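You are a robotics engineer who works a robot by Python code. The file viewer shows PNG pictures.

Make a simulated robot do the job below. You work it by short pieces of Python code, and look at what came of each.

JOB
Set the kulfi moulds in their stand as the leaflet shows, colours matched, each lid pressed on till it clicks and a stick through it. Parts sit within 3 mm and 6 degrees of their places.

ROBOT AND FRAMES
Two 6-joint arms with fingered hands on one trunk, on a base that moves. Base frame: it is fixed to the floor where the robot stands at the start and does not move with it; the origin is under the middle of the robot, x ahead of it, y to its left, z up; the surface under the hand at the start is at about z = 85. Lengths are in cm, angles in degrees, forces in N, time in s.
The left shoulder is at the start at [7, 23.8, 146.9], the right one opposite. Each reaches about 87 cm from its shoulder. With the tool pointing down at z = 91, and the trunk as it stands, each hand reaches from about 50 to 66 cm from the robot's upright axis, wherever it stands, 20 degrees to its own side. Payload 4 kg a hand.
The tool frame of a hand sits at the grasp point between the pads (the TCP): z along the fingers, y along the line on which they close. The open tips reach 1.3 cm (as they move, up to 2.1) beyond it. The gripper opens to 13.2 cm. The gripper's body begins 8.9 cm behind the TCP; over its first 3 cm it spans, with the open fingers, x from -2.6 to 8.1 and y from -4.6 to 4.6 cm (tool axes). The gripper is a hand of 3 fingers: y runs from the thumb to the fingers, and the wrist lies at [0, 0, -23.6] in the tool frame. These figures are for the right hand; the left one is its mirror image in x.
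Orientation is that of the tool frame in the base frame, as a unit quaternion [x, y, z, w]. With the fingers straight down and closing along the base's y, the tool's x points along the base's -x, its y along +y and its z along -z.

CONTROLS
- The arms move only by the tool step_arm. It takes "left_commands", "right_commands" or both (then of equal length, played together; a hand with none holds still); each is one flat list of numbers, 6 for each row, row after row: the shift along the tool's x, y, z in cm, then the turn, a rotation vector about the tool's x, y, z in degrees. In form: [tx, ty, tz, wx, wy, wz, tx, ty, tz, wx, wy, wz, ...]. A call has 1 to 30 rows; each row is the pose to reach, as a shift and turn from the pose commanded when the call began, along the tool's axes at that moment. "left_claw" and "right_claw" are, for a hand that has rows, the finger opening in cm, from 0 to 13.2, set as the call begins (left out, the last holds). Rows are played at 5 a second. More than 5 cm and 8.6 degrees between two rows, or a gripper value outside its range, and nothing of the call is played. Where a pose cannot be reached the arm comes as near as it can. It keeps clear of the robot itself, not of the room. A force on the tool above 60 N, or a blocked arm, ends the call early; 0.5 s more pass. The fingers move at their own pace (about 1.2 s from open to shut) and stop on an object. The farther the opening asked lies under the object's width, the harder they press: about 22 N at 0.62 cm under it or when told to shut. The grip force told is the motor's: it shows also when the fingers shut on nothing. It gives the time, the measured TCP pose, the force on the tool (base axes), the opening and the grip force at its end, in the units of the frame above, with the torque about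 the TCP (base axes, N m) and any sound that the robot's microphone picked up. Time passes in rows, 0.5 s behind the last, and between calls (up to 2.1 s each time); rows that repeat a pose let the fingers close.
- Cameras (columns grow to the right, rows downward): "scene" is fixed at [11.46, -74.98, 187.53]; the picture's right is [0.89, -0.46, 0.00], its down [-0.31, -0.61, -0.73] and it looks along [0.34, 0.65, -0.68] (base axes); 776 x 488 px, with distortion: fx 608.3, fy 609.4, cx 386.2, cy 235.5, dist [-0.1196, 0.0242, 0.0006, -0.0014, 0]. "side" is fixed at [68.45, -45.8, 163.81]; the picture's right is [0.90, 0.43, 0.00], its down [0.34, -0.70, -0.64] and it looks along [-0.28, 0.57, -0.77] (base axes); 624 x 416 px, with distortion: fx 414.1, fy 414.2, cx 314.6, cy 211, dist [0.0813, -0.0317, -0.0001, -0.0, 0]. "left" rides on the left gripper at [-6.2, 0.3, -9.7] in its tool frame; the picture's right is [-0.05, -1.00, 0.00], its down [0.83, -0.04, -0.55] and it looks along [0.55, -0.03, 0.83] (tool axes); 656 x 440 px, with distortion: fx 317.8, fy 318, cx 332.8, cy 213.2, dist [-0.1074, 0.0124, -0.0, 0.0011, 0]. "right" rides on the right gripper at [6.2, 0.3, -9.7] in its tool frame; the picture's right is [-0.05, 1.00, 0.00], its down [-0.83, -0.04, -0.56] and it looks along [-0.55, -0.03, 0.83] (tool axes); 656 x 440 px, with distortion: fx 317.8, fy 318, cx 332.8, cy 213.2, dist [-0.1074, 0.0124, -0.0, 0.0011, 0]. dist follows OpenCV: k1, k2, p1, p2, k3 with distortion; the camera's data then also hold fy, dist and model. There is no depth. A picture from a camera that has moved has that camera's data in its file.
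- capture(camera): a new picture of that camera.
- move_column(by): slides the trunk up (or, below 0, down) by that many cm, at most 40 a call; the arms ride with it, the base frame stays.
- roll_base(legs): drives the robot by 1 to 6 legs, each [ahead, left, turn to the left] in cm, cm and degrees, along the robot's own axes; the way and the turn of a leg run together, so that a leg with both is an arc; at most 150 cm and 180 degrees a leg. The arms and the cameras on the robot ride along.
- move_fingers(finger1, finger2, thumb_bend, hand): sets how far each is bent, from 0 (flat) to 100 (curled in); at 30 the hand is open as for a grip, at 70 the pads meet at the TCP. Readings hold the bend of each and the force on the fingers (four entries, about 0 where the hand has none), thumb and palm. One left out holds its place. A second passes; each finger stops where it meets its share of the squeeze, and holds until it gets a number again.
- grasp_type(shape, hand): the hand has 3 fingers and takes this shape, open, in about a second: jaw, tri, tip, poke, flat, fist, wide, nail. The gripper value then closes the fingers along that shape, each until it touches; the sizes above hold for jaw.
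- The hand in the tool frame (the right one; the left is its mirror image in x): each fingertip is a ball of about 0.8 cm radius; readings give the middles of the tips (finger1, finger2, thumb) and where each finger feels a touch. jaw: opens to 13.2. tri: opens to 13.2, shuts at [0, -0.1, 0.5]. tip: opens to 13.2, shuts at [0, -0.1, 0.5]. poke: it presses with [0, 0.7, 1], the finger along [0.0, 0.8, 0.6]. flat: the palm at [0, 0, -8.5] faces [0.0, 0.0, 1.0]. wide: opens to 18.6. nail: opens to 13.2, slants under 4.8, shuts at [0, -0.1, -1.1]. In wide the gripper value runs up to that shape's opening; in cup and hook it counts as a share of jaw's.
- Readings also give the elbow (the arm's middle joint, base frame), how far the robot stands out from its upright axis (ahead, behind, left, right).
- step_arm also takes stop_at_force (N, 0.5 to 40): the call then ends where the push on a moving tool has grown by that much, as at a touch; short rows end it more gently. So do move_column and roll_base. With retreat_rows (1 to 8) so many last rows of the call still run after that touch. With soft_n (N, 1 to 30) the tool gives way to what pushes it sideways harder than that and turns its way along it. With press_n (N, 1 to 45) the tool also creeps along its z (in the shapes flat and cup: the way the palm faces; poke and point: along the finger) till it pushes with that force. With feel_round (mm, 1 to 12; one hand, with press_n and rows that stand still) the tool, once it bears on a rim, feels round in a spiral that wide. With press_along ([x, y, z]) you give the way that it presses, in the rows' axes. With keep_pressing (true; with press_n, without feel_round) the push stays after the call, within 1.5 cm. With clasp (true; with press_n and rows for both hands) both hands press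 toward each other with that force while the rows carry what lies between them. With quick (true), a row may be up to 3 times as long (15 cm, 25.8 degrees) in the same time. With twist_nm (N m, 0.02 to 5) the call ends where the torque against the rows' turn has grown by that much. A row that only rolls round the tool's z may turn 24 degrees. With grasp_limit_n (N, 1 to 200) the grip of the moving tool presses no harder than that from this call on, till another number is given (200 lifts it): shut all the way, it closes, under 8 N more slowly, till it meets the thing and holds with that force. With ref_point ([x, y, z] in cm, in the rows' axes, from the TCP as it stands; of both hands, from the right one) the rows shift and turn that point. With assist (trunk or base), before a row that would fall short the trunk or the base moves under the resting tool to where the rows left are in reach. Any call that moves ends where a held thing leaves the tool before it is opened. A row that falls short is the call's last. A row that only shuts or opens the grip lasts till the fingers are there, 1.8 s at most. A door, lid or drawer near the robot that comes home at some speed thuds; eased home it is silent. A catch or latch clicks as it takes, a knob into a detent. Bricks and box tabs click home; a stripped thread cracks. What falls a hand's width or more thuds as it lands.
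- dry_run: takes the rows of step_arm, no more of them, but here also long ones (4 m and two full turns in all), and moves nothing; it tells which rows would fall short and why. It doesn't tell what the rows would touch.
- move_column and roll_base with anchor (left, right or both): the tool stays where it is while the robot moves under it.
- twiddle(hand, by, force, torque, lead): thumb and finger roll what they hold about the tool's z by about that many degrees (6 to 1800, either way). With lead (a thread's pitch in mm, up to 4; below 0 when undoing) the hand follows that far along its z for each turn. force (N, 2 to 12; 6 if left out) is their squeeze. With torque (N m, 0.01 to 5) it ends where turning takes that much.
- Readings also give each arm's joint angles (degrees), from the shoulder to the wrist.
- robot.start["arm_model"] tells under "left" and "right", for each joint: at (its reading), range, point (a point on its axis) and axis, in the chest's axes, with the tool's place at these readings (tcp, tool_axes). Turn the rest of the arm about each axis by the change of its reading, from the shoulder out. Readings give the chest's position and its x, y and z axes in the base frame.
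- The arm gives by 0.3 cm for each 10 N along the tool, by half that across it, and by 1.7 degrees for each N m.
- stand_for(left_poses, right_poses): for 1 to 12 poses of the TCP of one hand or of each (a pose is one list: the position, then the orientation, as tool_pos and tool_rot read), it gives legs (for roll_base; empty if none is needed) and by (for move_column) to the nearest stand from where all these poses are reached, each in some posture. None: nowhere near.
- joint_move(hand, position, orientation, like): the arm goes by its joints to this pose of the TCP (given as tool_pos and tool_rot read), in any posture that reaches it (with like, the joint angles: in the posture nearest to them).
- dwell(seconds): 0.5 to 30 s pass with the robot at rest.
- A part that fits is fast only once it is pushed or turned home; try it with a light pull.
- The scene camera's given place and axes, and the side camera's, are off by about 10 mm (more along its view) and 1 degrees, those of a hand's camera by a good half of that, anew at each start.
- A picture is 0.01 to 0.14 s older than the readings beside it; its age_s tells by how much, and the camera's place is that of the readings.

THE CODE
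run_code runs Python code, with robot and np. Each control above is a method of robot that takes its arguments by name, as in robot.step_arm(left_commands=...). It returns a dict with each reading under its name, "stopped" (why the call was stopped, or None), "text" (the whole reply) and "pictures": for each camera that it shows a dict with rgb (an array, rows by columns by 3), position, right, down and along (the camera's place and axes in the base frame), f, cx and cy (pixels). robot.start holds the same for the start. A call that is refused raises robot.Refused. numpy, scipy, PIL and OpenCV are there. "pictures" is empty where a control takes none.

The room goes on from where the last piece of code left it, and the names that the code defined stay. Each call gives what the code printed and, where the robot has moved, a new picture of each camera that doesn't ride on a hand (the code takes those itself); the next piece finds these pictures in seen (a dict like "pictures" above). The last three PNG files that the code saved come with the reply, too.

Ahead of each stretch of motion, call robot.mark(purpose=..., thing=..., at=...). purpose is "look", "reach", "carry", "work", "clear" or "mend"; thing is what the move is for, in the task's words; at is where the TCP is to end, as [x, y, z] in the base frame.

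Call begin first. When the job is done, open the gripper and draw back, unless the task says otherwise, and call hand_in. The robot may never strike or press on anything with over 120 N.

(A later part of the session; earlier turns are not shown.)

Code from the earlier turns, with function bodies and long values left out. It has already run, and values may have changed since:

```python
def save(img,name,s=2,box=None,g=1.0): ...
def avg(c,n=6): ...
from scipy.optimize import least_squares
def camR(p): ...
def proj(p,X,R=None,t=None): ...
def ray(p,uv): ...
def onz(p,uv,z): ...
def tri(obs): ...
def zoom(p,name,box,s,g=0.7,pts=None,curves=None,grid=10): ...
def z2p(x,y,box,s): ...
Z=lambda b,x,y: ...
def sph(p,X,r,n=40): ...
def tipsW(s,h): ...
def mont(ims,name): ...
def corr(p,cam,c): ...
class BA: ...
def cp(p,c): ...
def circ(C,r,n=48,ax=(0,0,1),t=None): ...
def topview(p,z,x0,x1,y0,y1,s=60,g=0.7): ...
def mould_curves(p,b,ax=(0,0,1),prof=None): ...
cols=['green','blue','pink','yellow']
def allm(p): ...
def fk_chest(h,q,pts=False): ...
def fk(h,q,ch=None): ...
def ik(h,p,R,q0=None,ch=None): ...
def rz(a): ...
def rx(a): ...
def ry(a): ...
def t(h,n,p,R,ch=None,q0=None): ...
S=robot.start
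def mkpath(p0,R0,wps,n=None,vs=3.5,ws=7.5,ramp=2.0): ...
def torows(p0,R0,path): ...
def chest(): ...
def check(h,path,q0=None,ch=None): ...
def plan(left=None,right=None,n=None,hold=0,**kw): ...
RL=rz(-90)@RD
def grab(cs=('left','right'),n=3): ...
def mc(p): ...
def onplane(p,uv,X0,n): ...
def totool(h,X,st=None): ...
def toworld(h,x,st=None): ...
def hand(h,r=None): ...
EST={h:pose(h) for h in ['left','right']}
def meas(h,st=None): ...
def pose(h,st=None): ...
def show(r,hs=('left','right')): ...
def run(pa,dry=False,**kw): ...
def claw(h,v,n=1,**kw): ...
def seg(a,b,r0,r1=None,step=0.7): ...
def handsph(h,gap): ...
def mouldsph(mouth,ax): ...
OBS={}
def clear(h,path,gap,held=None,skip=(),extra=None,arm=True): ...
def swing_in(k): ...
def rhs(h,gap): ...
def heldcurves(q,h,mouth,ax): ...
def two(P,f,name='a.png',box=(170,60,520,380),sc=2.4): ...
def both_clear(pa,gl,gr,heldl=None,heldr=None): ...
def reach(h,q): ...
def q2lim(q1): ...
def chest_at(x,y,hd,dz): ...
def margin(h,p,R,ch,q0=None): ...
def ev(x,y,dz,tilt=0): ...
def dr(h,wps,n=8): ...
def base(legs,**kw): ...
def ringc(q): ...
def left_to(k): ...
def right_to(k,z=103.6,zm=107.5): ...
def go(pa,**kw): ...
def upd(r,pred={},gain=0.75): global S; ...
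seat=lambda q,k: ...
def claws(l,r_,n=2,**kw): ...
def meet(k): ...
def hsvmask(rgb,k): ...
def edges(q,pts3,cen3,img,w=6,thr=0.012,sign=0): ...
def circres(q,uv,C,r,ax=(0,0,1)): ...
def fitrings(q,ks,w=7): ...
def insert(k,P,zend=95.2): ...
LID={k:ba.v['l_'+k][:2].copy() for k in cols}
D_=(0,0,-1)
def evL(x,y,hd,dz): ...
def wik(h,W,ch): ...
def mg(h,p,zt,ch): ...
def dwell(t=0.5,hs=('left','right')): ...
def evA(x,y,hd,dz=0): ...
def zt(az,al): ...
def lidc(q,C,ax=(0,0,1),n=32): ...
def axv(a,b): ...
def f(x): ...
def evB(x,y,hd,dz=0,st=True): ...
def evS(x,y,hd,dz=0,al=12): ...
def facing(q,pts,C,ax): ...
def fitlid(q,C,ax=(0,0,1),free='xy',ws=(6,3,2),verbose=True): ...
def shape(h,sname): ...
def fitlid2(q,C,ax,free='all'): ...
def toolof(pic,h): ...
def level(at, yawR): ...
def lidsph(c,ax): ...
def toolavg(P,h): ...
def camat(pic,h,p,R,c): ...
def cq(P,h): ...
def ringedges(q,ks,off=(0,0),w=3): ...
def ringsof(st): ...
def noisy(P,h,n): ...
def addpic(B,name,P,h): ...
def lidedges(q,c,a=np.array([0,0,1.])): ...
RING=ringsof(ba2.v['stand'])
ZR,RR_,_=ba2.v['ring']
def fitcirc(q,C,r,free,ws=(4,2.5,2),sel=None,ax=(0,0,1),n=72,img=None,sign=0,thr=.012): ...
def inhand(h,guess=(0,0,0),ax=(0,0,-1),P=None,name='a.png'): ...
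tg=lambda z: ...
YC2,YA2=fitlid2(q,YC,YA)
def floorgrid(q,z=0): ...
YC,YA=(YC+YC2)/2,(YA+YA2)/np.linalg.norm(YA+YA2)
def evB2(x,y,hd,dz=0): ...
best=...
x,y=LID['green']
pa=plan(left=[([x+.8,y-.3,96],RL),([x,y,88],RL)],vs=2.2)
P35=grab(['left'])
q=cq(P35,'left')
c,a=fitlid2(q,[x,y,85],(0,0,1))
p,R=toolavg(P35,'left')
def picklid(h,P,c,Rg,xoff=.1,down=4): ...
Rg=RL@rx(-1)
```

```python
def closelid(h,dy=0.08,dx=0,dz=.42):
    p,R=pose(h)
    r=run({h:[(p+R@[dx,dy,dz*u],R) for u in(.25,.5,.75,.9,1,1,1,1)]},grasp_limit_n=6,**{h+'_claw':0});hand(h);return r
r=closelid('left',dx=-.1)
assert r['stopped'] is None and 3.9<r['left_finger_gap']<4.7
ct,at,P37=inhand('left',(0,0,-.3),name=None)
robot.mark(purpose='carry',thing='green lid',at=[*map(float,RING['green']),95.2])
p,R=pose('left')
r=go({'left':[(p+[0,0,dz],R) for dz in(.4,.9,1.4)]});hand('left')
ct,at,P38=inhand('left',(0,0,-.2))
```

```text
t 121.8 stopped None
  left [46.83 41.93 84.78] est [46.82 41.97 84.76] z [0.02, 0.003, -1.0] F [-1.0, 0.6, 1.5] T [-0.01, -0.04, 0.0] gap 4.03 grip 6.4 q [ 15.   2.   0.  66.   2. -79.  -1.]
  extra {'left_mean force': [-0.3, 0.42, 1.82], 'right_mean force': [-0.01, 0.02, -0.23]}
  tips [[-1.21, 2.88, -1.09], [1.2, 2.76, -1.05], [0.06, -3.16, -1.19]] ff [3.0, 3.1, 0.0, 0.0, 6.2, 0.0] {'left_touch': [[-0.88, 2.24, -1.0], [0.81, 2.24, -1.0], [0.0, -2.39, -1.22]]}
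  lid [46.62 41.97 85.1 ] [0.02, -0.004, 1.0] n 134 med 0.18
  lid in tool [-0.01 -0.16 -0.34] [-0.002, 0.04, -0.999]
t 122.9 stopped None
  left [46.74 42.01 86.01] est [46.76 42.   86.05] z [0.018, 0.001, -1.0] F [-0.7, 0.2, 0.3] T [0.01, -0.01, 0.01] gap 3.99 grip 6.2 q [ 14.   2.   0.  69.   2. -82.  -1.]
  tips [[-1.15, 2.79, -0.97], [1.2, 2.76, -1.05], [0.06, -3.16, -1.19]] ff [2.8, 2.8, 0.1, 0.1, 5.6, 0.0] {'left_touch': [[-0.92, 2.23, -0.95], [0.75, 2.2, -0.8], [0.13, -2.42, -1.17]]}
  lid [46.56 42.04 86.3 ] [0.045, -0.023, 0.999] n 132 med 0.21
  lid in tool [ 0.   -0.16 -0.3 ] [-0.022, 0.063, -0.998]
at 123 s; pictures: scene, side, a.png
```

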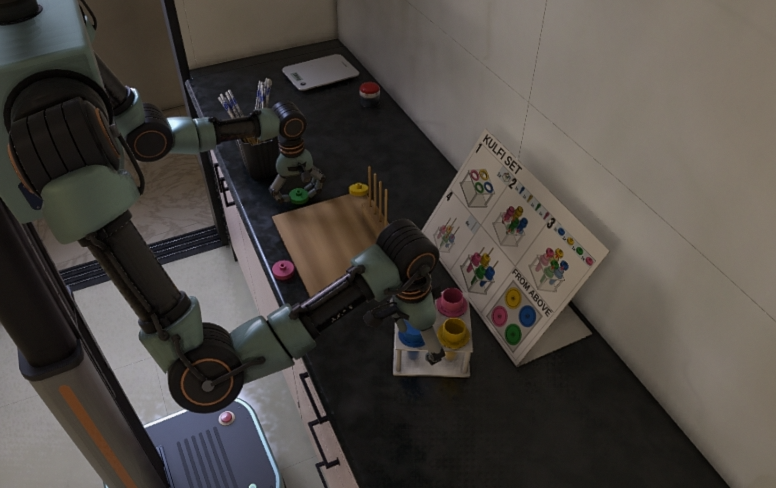

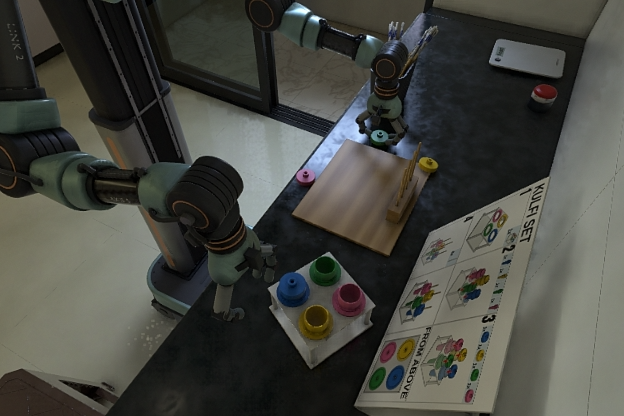

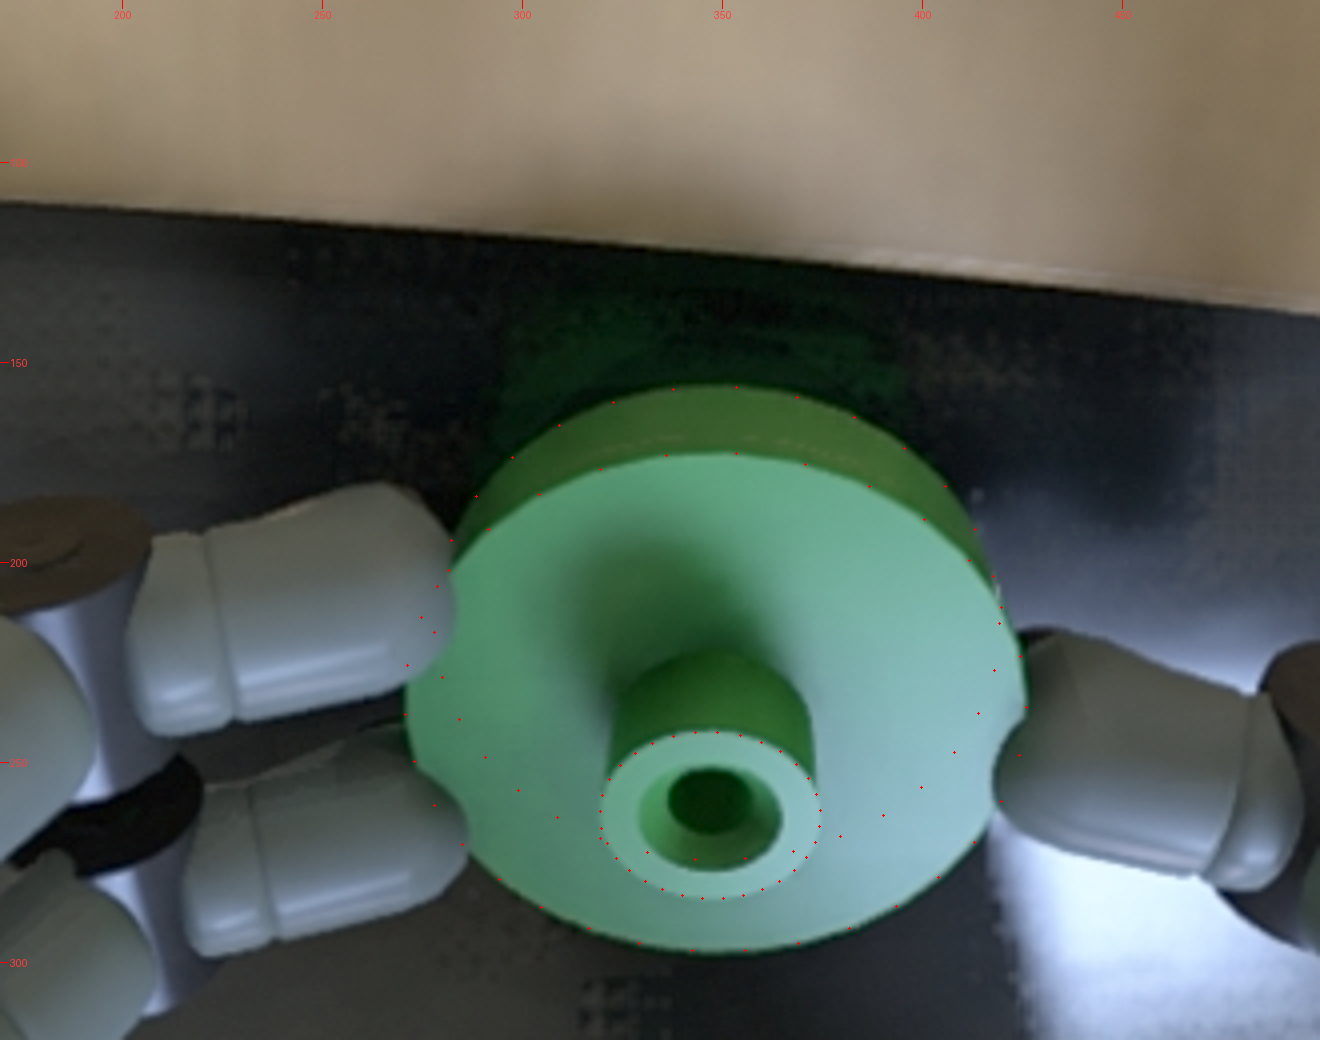

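```python
p,R=pose('left')
r=go(plan(left=[([47.3,41.8,94],R),([49.6,41,104],R)],vs=2.5));assert r['stopped'] is None
r=base([[-2.9,-.5,-56]]);hand('left')
ct,at,P39=inhand('left',ct,at)
q=cq(P39,'left');zoom(q,'b.png',(0,0,656,440),2,curves=ringc(q),grid=50)
```

```text
t 125.2 stopped None
  left [ 49.42  40.96 104.21] est [ 49.47  40.97 104.16] z [0.018, 0.001, -1.0] F [-0.4, 0.3, -0.7] T [-0.02, 0.02, 0.01] gap 3.97 grip 5.9 q [  21.    2.    0.   92.    2. -112.   -0.]
t 128.2 stopped None
  left [ 44.43 -11.55 104.18] est [ 44.43 -11.55 104.18] z [0.011, -0.015, -1.0] F [-0.9, 0.0, -1.2] T [-0.01, 0.03, 0.0] gap 3.98 grip 6.0 q [  21.    2.    0.   92.    2. -112.   -0.]
  right [ -8.55 -43.65 101.96] est [ -8.55 -43.65 101.96] z [0.08, -0.109, -0.991] F [-0.4, 0.9, 0.0] T [-0.03, 0.01, -0.01] gap 5.91 grip 0.1 q [  8.  27.   0. 100.  28. -99. -85.]
[-5.54, 17.08, -55.4] [-5.33, 17.1, 146.85] [[0.5694, -0.822, -0.0025], [0.822, 0.5695, 0.0], [0.0014, -0.0021, 1.0]]
  tips [[-1.22, 2.78, -0.99], [1.2, 2.76, -1.05], [0.06, -3.16, -1.19]] ff [2.6, 2.9, 0.0, 0.0, 5.5, 0.0] {'left_touch': [[-0.92, 2.1, -0.86], [0.9, 2.29, -1.08], [0.13, -2.43, -1.24]]}
  lid [ 44.39 -11.33 104.4 ] [-0.017, -0.052, 0.999] n 126 med 0.25
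  lid in tool [ 0.05 -0.15 -0.28] [-0.044, 0.052, -0.998]
at 128 s; pictures: scene, side, a.png, b.png
```

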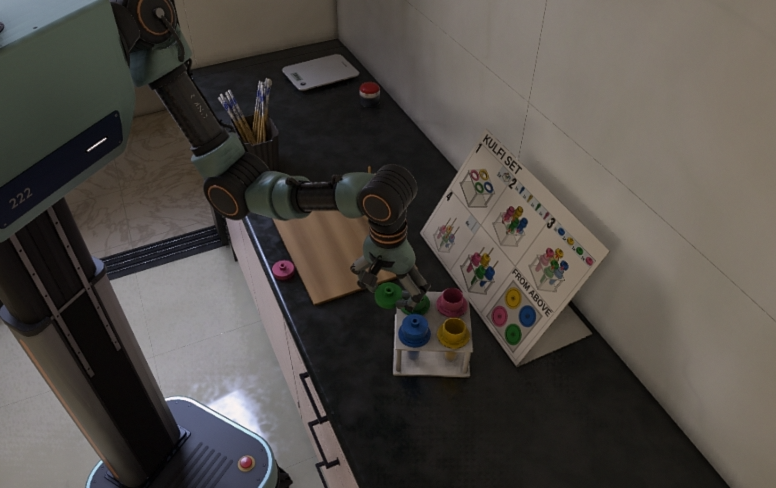

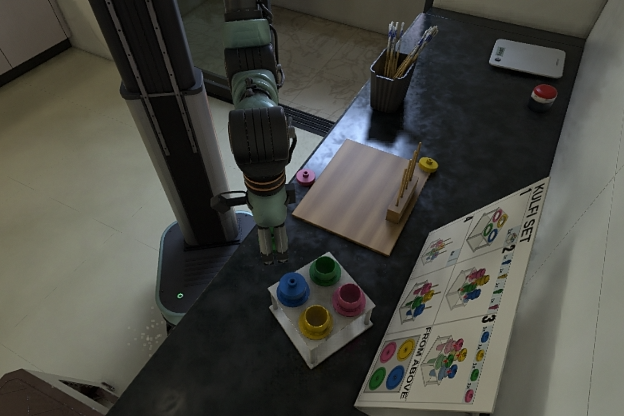

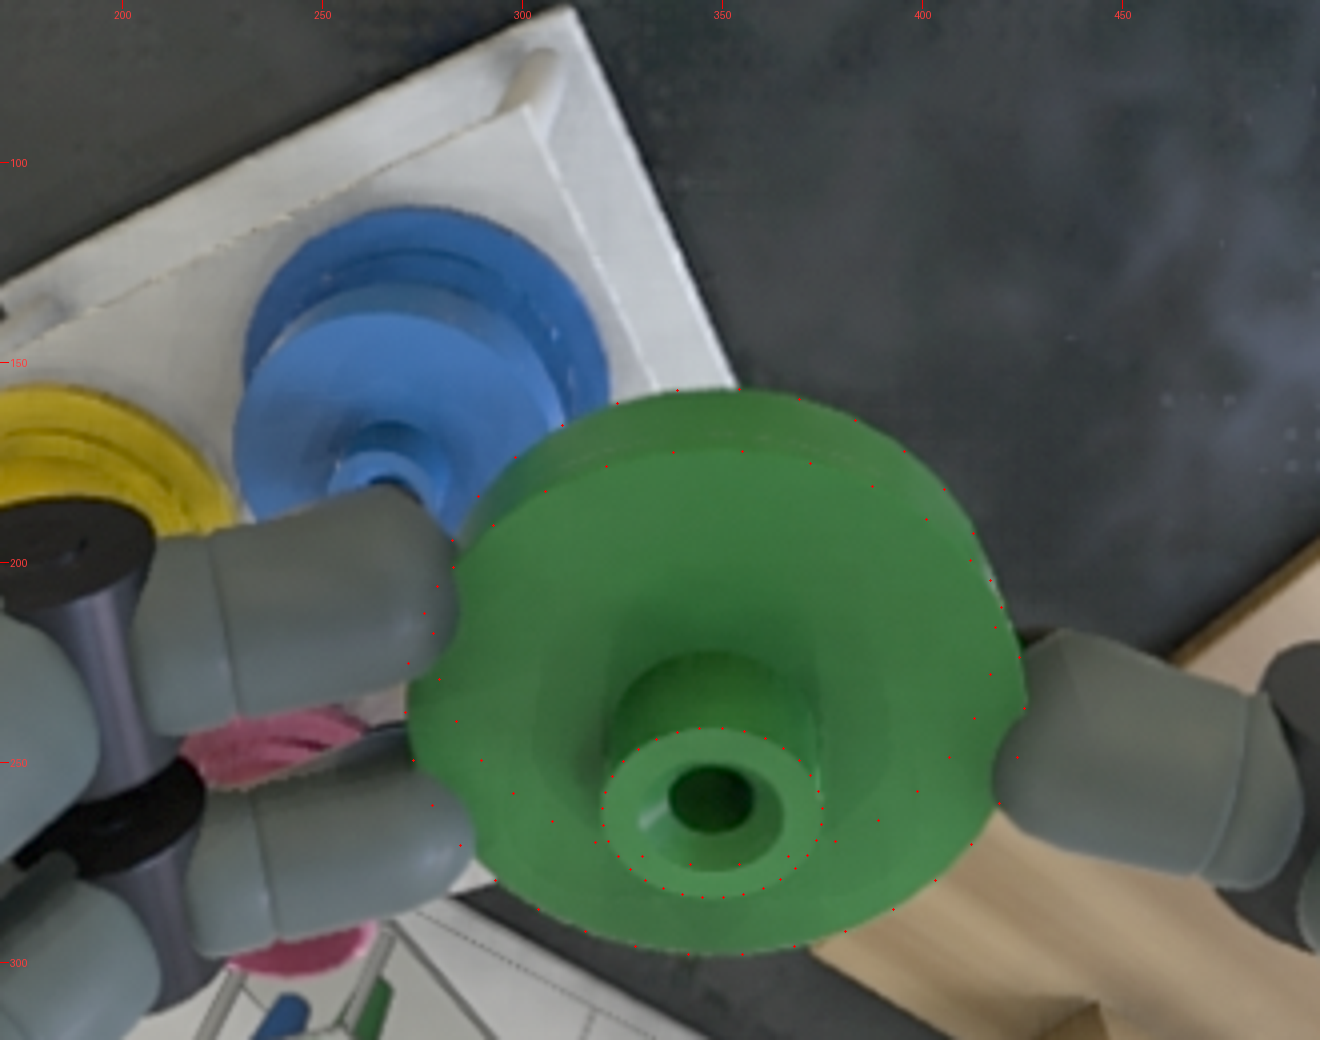

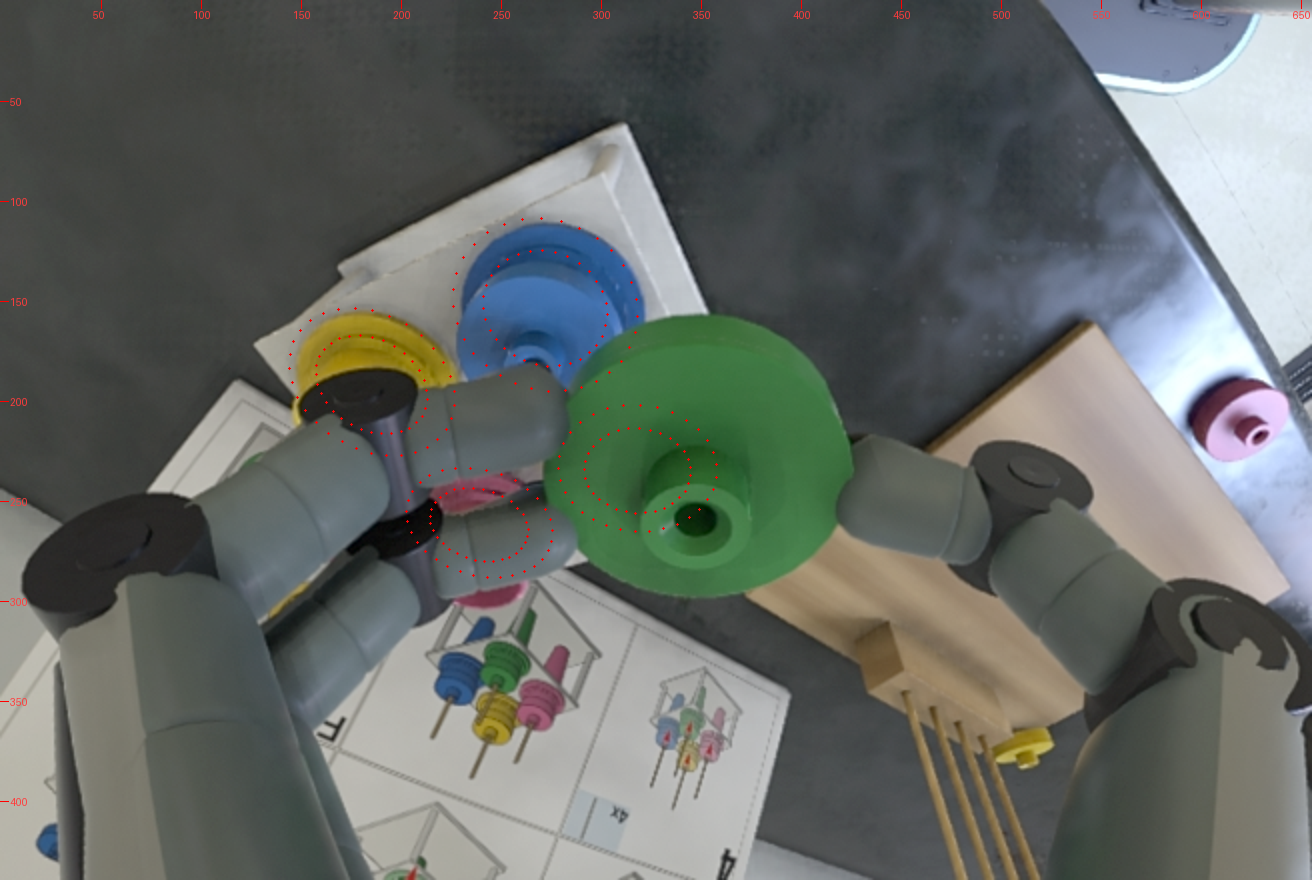

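```python
at=np.array([-.03,.058,-.998]);ct=np.array([.02,-.155,-.29])
RY=rz(-74.4)@RL
def over(k,ct,at,z=98.8):
    Rt=level(at/np.linalg.norm(at),RY);return np.array([*(RING[k]+[.15,.1]),z])-Rt@ct,Rt
pa=plan(left=[over('green',ct,at)],vs=2.5);clear('left',pa['left'],6.5,lidsph(ct,at));r=go(pa)
def fitmould(q,k,z=None):
    # ring outline (near side = lower edge), centre free in x, y, z
    off=fitrings(q,[k])[0];E=ringedges(q,cols,off);n={a:len(e[0]) for a,e in E.items()}
    def f(x):
        o=[]
        for a,(uv,fa) in E.items():
            w=1 if a==k else .4
            if fa.any():o.append(w*circres(q,uv[fa],np.array([*(RING[a]+x[:2]),ZR-.294+x[2]]),RR_))
            if(~fa).any():o.append(w*circres(q,uv[~fa],np.array([*(RING[a]+x[:2]),ZR+x[2]]),RR_))
        return np.concatenate(o+[[x[2]/1.0]])
    o=least_squares(f,[*off,0],loss='cauchy',f_scale=.4);print('  stand off',o.x,n,'med %.2f'%np.median(np.abs(o.fun)));return o.x
ct2,at2,P40=inhand('left',ct,at,name=None)
q=cq(P40,'left');o=fitmould(q,'green');p,R=toolavg(P40,'left')
def mouldc(q,k,o):
    C=np.array([*RING[k],ZR])+o;return [proj(q,circ(C+[0,0,h_],r_,40)) for h_,r_ in[(-.294,RR_),(.25,2.42),(2.38,1.96)]]
zoom(q,'a.png',(200,60,480,310),5,curves=mouldc(q,'green',o)+lidc(q,p+R@ct2,R@at2),grid=50)
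```

```text
clear left zmin 97.0 {'pblue': (np.float64(2.2), 6, [-1.0, 4.0, 1.0]), 'pgreen': (np.float64(1.7), 6, [-0.0, -4.0, 1.0]), 'ppink': (np.float64(2.3), 6, [1.0, 4.0, 1.0]), 'lblue': (np.float64(1.9), 6, [-1.0, 4.0, 1.0])}
t 130.5 stopped None
  left [52.67 -7.45 98.46] est [52.66 -7.45 98.48] z [-0.011, -0.064, -0.998] F [-1.0, 0.7, 0.3] T [0.0, 0.02, -0.04] gap 3.98 grip 6.1 q [ 21.  16.   0.  80.  18. -98. -21.]
  lid [52.67 -7.21 98.74] [-0.008, -0.005, 1.0] n 124 med 0.19
  lid in tool [ 0.03 -0.16 -0.28] [-0.039, 0.062, -0.997]
  stand off [0.22 0.37 0.08] {'green': 29, 'blue': 18, 'yellow': 21} med 0.16
at 131 s; pictures: scene, side, a.png
```

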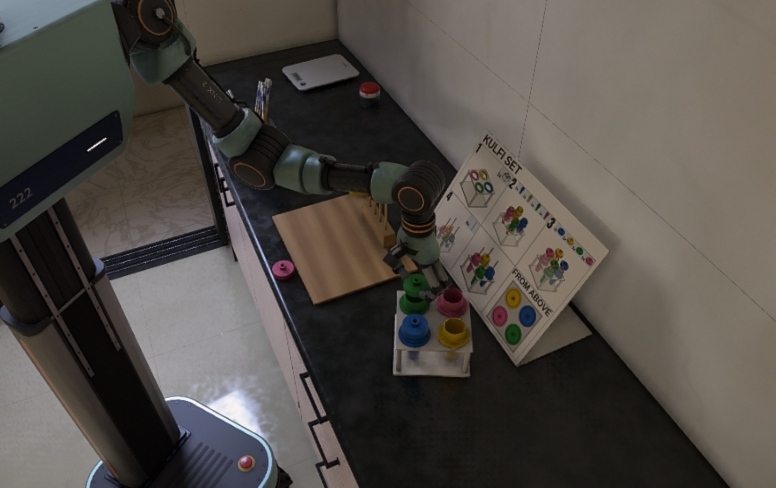

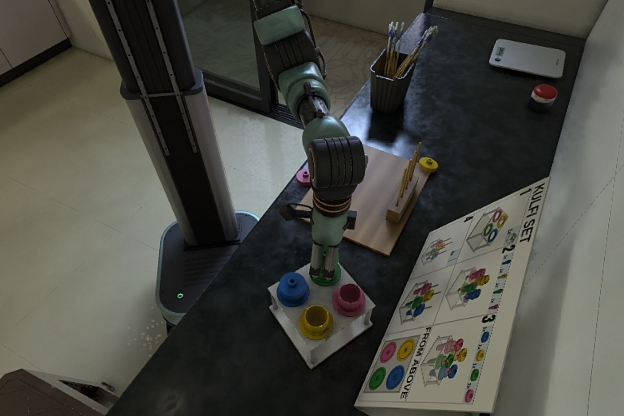

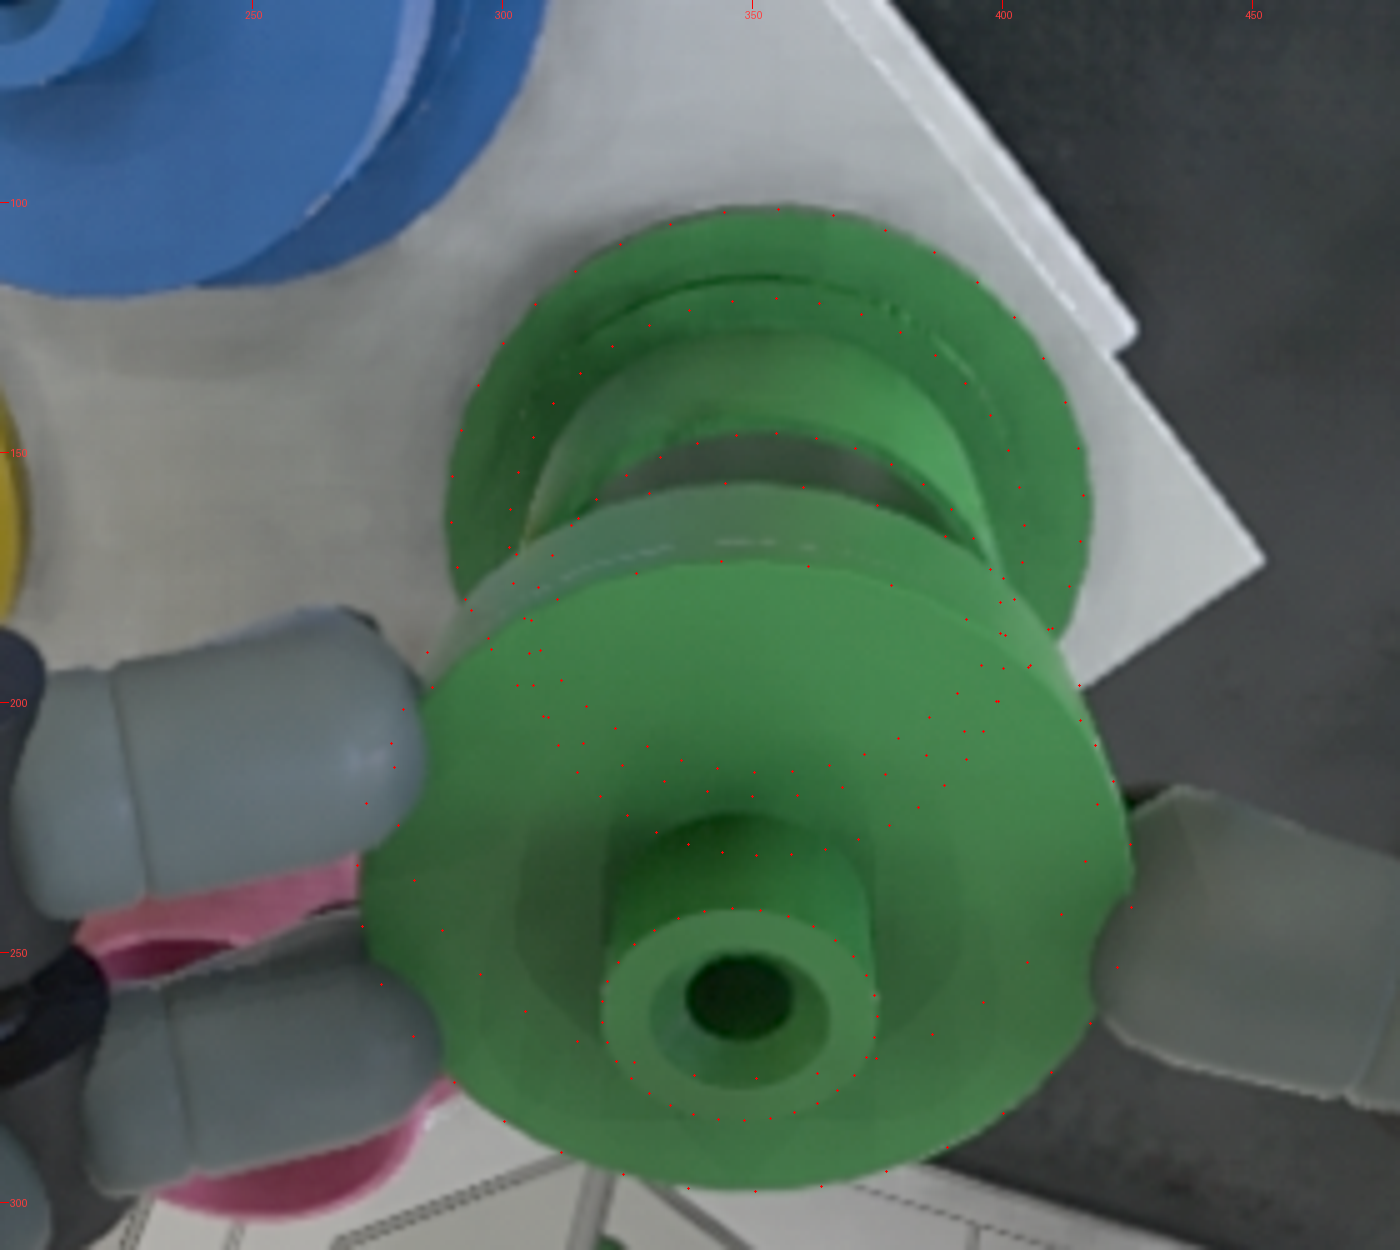

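```python
def setlid(k,P,ct,at,o,adj=(0,0)):
    p,R=toolavg(P,'left');EST['left']=(p,R);Rt=level(at,R)
    tg=lambda z:(np.array([*(RING[k]+o[:2]+adj),z+o[2]])-Rt@ct,Rt)
    r=go(plan(left=[tg(97.3),tg(94.7)],vs=.35,ramp=1),stop_at_force=5.5);hand('left');return r
r=setlid('green',P40,ct2,(at+at2)/2,o,adj=(0,-.04))
ct3,at3,P41=inhand('left',ct2,at2)
```

```text
t 133.8 stopped stopped in row 13 (left hand): the force on the tool changed by as much as was asked; the commanded pose now lies on the row's line, as far along as the tool got
  left [52.59 -7.36 95.03] est [52.59 -7.36 95.03] z [-0.011, -0.064, -0.998] F [-0.2, 0.1, 2.1] T [0.04, 0.05, 0.02] gap 3.99 grip 6.7 q [ 20.  15.   0.  75.  17. -93. -23.]
  extra {'heard': 'snap', 'stopped in row 13 (left hand)': "the force on the tool changed by as much as was asked; the commanded pose now lies on the row's line, as far along as the tool got"}
  tips [[-1.28, 2.72, -1.11], [1.21, 2.7, -1.15], [0.06, -3.16, -1.19]] ff [2.9, 3.6, 0.0, 0.0, 5.8, 0.0] {'left_touch': [[-0.87, 2.19, -0.92], [0.86, 2.24, -0.92], [0.04, -2.55, -1.1]]}
  lid [52.58 -7.15 95.4 ] [0.001, -0.002, 1.0] n 123 med 0.21
  lid in tool [ 0.01 -0.21 -0.35] [-0.028, 0.062, -0.998]
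at 134 s; pictures: scene, side, a.png
```

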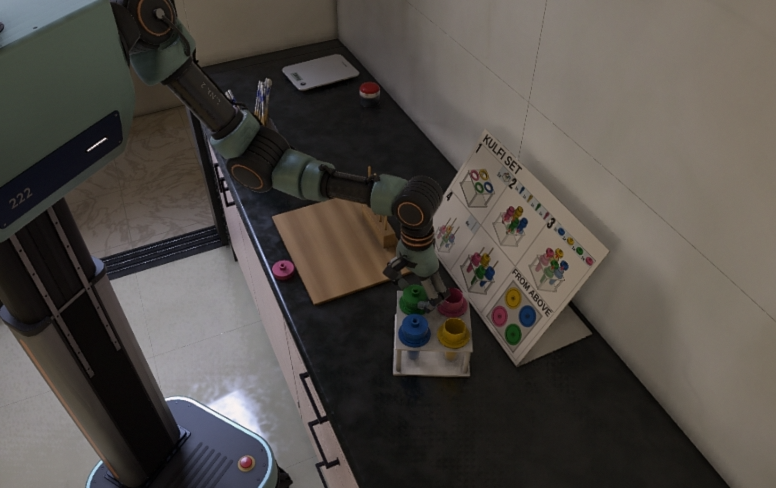

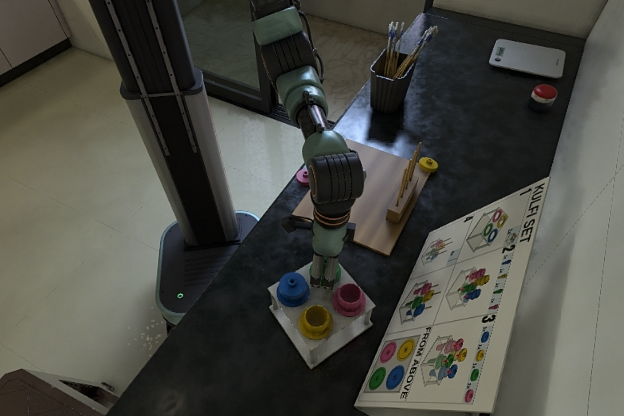

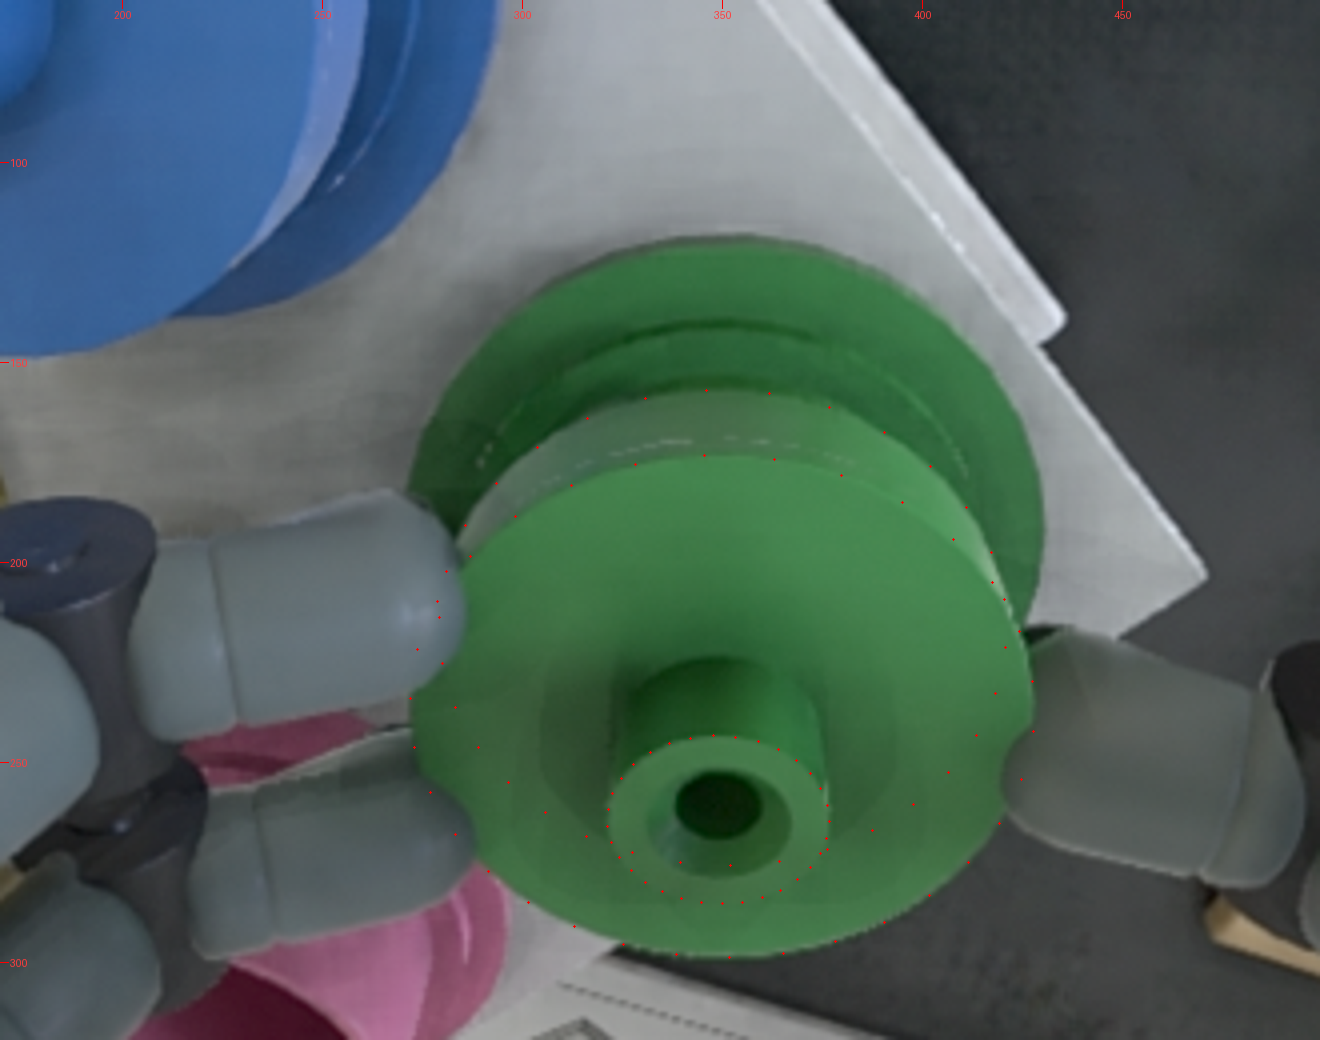

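```python
def pullcheck(P,ct,at):
    robot.mark(purpose='work',thing='lid',at=pose('left')[0].tolist())
    p,R=pose('left');r=go({'left':[(p+[0,0,dz],R) for dz in(.25,.5)]},stop_at_force=4)
    Pn=grab(['left']);mont([[zoom(x['left'],None,(250,100,450,310),4.5,grid=50) for x in(P,Pn)]],'a.png');return p,R,Pn
p_,R_,P42=pullcheck(P41,ct3,at3)
```

```text
t 134.6 stopped None
  left [52.66 -7.27 95.43] est [52.64 -7.29 95.46] z [-0.015, -0.065, -0.998] F [0.4, -0.9, -0.9] T [0.02, 0.0, -0.04] gap 4.4 grip 5.8 q [ 20.  15.   0.  76.  17. -94. -22.]
at 135 s; pictures: scene, side, a.png
```

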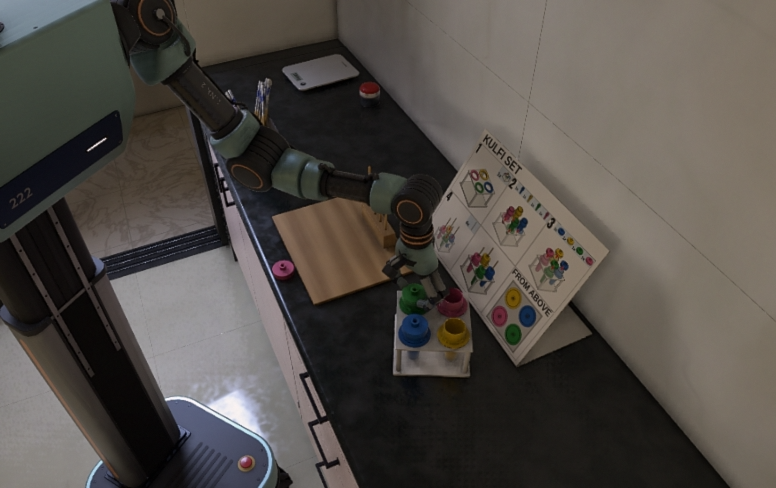

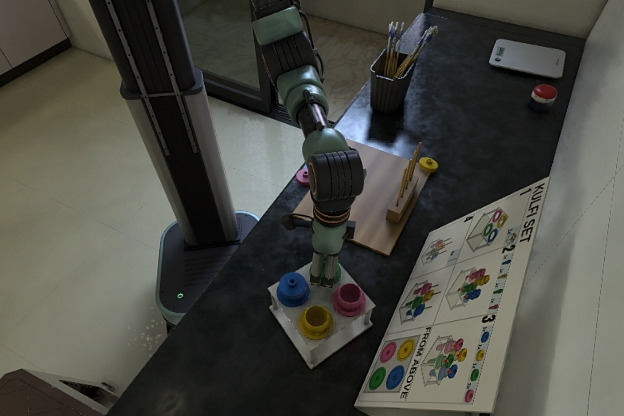

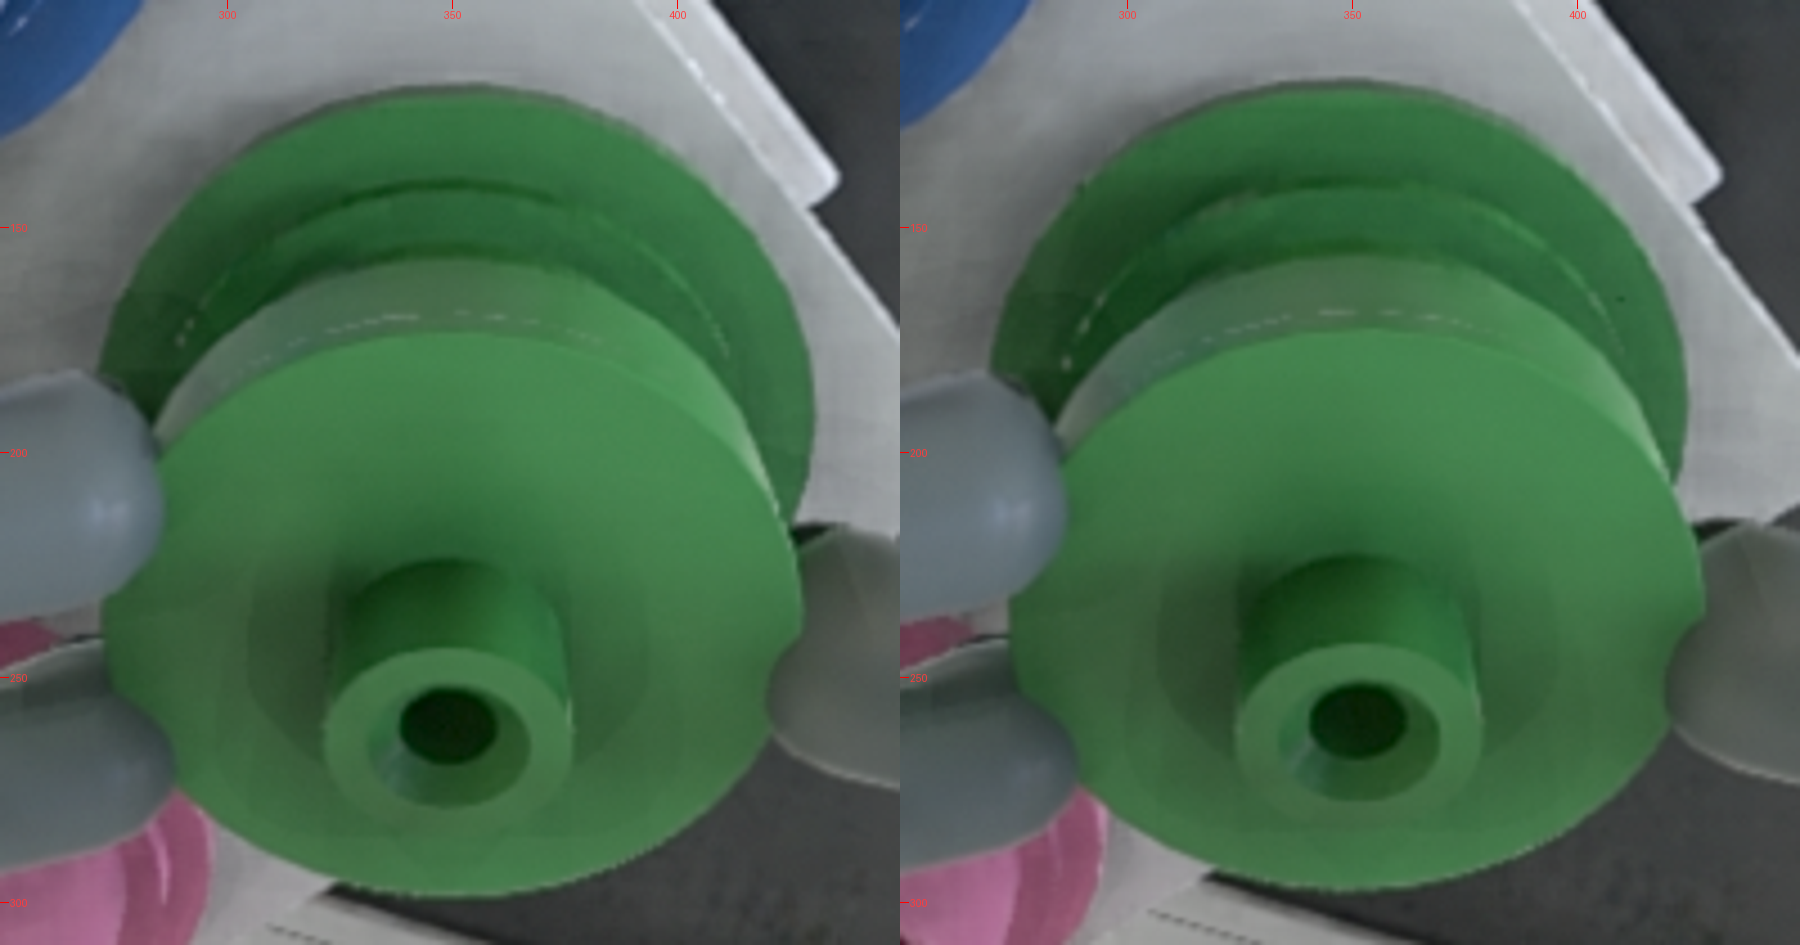

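```python
def letgo(k,dz=.45):
    robot.mark(purpose='clear',thing=k+' lid',at=(pose('left')[0]+[0,0,4]).tolist())
    p,R=pose('left');go({'left':[(p+[0,0,-u*dz],R) for u in(.5,1)]});claw('left',5.7)
    OBS['l'+k]=lidsph([*RING[k],95.33],(0,0,1))
letgo('green')
def frame(z,yaz):
    z=np.array(z,float);z/=np.linalg.norm(z);y=np.array([np.cos(np.radians(yaz)),np.sin(np.radians(yaz)),0]);y-=z*(y@z);y/=np.linalg.norm(y);return np.c_[np.cross(y,z),y,z]
RGY=frame(-YA,np.degrees(np.arctan2(YA[1],YA[0]))-90);print(YC,YA,RGY)
p,R=pose('left')
pa=plan(left=[(p+[0,0,4],R),([49,8,100],frame(D_,-70)),([49.5,24,99],frame(-YA*.5+np.array([0,0,-.5]),-62)),([55,37,96.5],frame(-YA,-48)),(YC+YA*7,RGY),(YC+YA*3.2,RGY)])
clear('left',pa['left'],7.5);run(pa,dry=True)
```

```text
t 135.4 stopped None
  left [52.55 -7.28 95.16] est [52.57 -7.28 95.12] z [-0.011, -0.068, -0.998] F [0.2, -0.5, 2.3] T [-0.02, 0.0, 0.0] gap 3.97 grip 6.3 q [ 20.  15.   0.  75.  17. -93. -22.]
t 136.8 stopped None
  left [52.59 -7.27 95.09] est [52.59 -7.27 95.1 ] z [-0.013, -0.066, -0.998] F [0.3, -0.5, 0.3] T [0.0, 0.0, -0.03] gap 5.54 grip 0.0 q [ 20.  15.   0.  75.  17. -93. -23.]
  extra {'left_mean force': [0.04, -0.22, 1.06], 'right_mean force': [0.15, 0.28, -0.15]}
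  tips [[-1.1, 3.64, -0.47], [1.24, 3.68, -0.49], [0.04, -3.74, -0.49]] ff [0.0, 0.0, 0.0, 0.0, 0.0, 0.0] {}
[61.46 37.85 85.83] [0.12 0.21 0.97] [[ 0.49  0.86 -0.12]
 [ 0.84 -0.51 -0.21]
 [-0.24 -0.   -0.97]]
  clear left zmin 87.4 {'s1': (np.float64(2.2), 14, [1.0, 6.0, -5.0]), 'ringgreen': (np.float64(1.1), 0, [-0.0, -5.0, 1.0]), 'ringblue': (np.float64(1.2), 0, [-1.0, 5.0, 1.0]), 'ringpink': (np.float64(1.2), 0, [1.0, 5.0, 1.0]), 'ringyellow': (np.float64(2.7), 0, [1.0, 5.0, 1.0]), 'pblue': (np.float64(1.2), 0, [-1.0, 5.0, 1.0]), 'pyellow': (np.float64(2.7), 0, [1.0, 5.0, -2.0]), 'pgreen': (np.float64(1.4), 0, [-0.0, -5.0, 1.0]), 'ppink': (np.float64(1.3), 0, [1.0, 5.0, 1.0]), 'lblue': (np.float64(0.9), 0, [-1.0, 5.0, -0.0]), 'lgreen': (np.float64(1.3), 3, [-1.0, 5.0, 1.0])}
  left n 21 maxerr 4.89 bad [9, 10, 11, 12, 13, 14, 15, 16] qmin [ -66.   15.    0.   44.   17. -103.  -55.] qmax [ 21.  90.   0. 112. 150. -42.  18.]
["left hand would fall short: row 10, 11, 12, 13, 14, 15, 16, 17, 18, 19, 20, 21 (row 10: the arm can't take that pose from this posture; short by 0.6 cm and 0.0 degrees; another posture of the arm reaches the last pose; with assist the robot looks for a place from which the rows are in reach)"]
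at 137 s; pictures: scene, side
```

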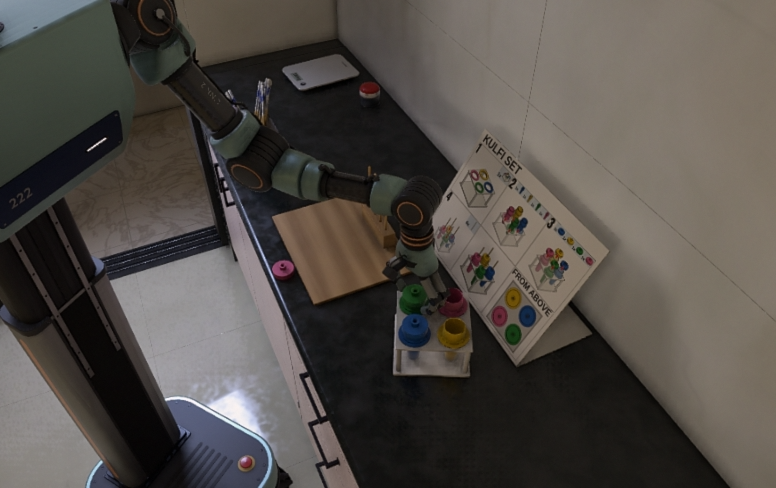

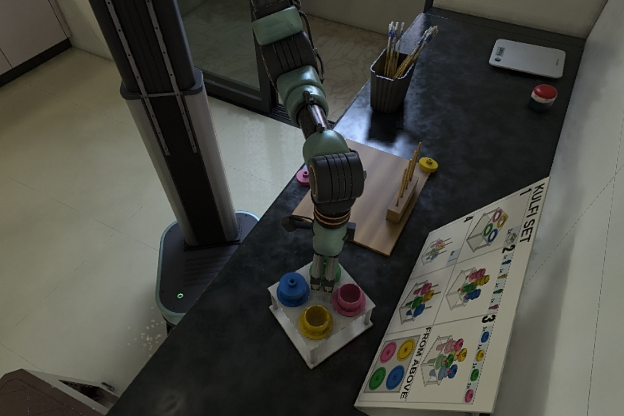

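```python
def handsph(h,gap,nail=None):
    nail=(S[h+'_shape']=='nail') if nail is None else nail
    ty=gap/2+.8;o=[]
    for x,sg in[(1.2,1),(-1.2,1),(0,-1)]:
        if nail:P=[(x,sg*2.9,-9),(x,sg*(6.2+(gap-5.5)*.3),-4.8),(x,sg*(ty+1.65),-1.8),(x,sg*ty,-.6)]
        else:P=[(x,sg*2.9,-9),(x,sg*(5.5+(gap-5.5)*.3),-4.7),(x,sg*(ty+1.2),-1.7),(x,sg*ty,.55)]
        o+=[seg(P[0],P[1],1.0),seg(P[1],P[2],.95),seg(P[2],P[3],.9,.85)]
    o+=[seg((0,-2.2,-11.2),(0,2.2,-11.2),2.8),seg((0,0,-13),(0,0,-20),3.2),np.array([[0,0,-23.6,5.8],[7,.3,-10.7,1.9],[4.3,.3,-11.3,1.2],[-4.6,0,-11.3,1.8]])]
    o=np.vstack(o)
    if h=='left':o[:,0]*=-1
    return o
def margins(path,h='left'):print('  margins',[round(float(mg(h,p,R[:,2],chest()))) for p,R in path])
VIA=[([49,7,97.5],frame(D_,-70)),([49,21,92],frame(D_,-64)),([52.5,34,90],frame(-YA*.5+np.array([0,0,-.5]),-52)),([58,39,90.2],frame(-YA,-38))]
p,R=pose('left')
pa=plan(left=[(p+[0,0,3.6],R),([51.3,-1,99.2],frame(D_,-73))]+VIA+[(YC+YA*3.3,RGY)])
margins(pa['left']);clear('left',pa['left'],5.6);run(pa,dry=True)
```

```text
margins [14, 11, 9, 8, 9, 11, 12, 12, 11, 9, 7, 5, 2, 1, 0, 2, 4, 6, 7]
  clear left zmin 88.5 {'s1': (np.float64(2.0), 13, [1.0, 6.0, -5.0]), 'block': (np.float64(2.3), 14, [1.0, 5.0, -2.0]), 'ringgreen': (np.float64(1.4), 0, [-0.0, -4.0, -1.0]), 'ringblue': (np.float64(2.2), 0, [-1.0, 4.0, -1.0]), 'ringpink': (np.float64(2.2), 0, [1.0, 4.0, -1.0]), 'pblue': (np.float64(1.5), 0, [-1.0, 4.0, -1.0]), 'pyellow': (np.float64(2.9), 0, [1.0, 5.0, -2.0]), 'pgreen': (np.float64(0.8), 0, [-0.0, -4.0, -1.0]), 'ppink': (np.float64(1.5), 0, [1.0, 4.0, -1.0]), 'lblue': (np.float64(1.2), 0, [-1.0, 4.0, -1.0]), 'lgreen': (np.float64(0.3), 0, [-1.0, 4.0, -1.0])}
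  left n 19 maxerr 0.00 bad [] qmin [ -58.   15.    0.   44.   17. -103.  -34.] qmax [ 21.  77.   0. 105. 116. -30.   6.]
['every row is in reach']
at 137 s; pictures: scene, side
```

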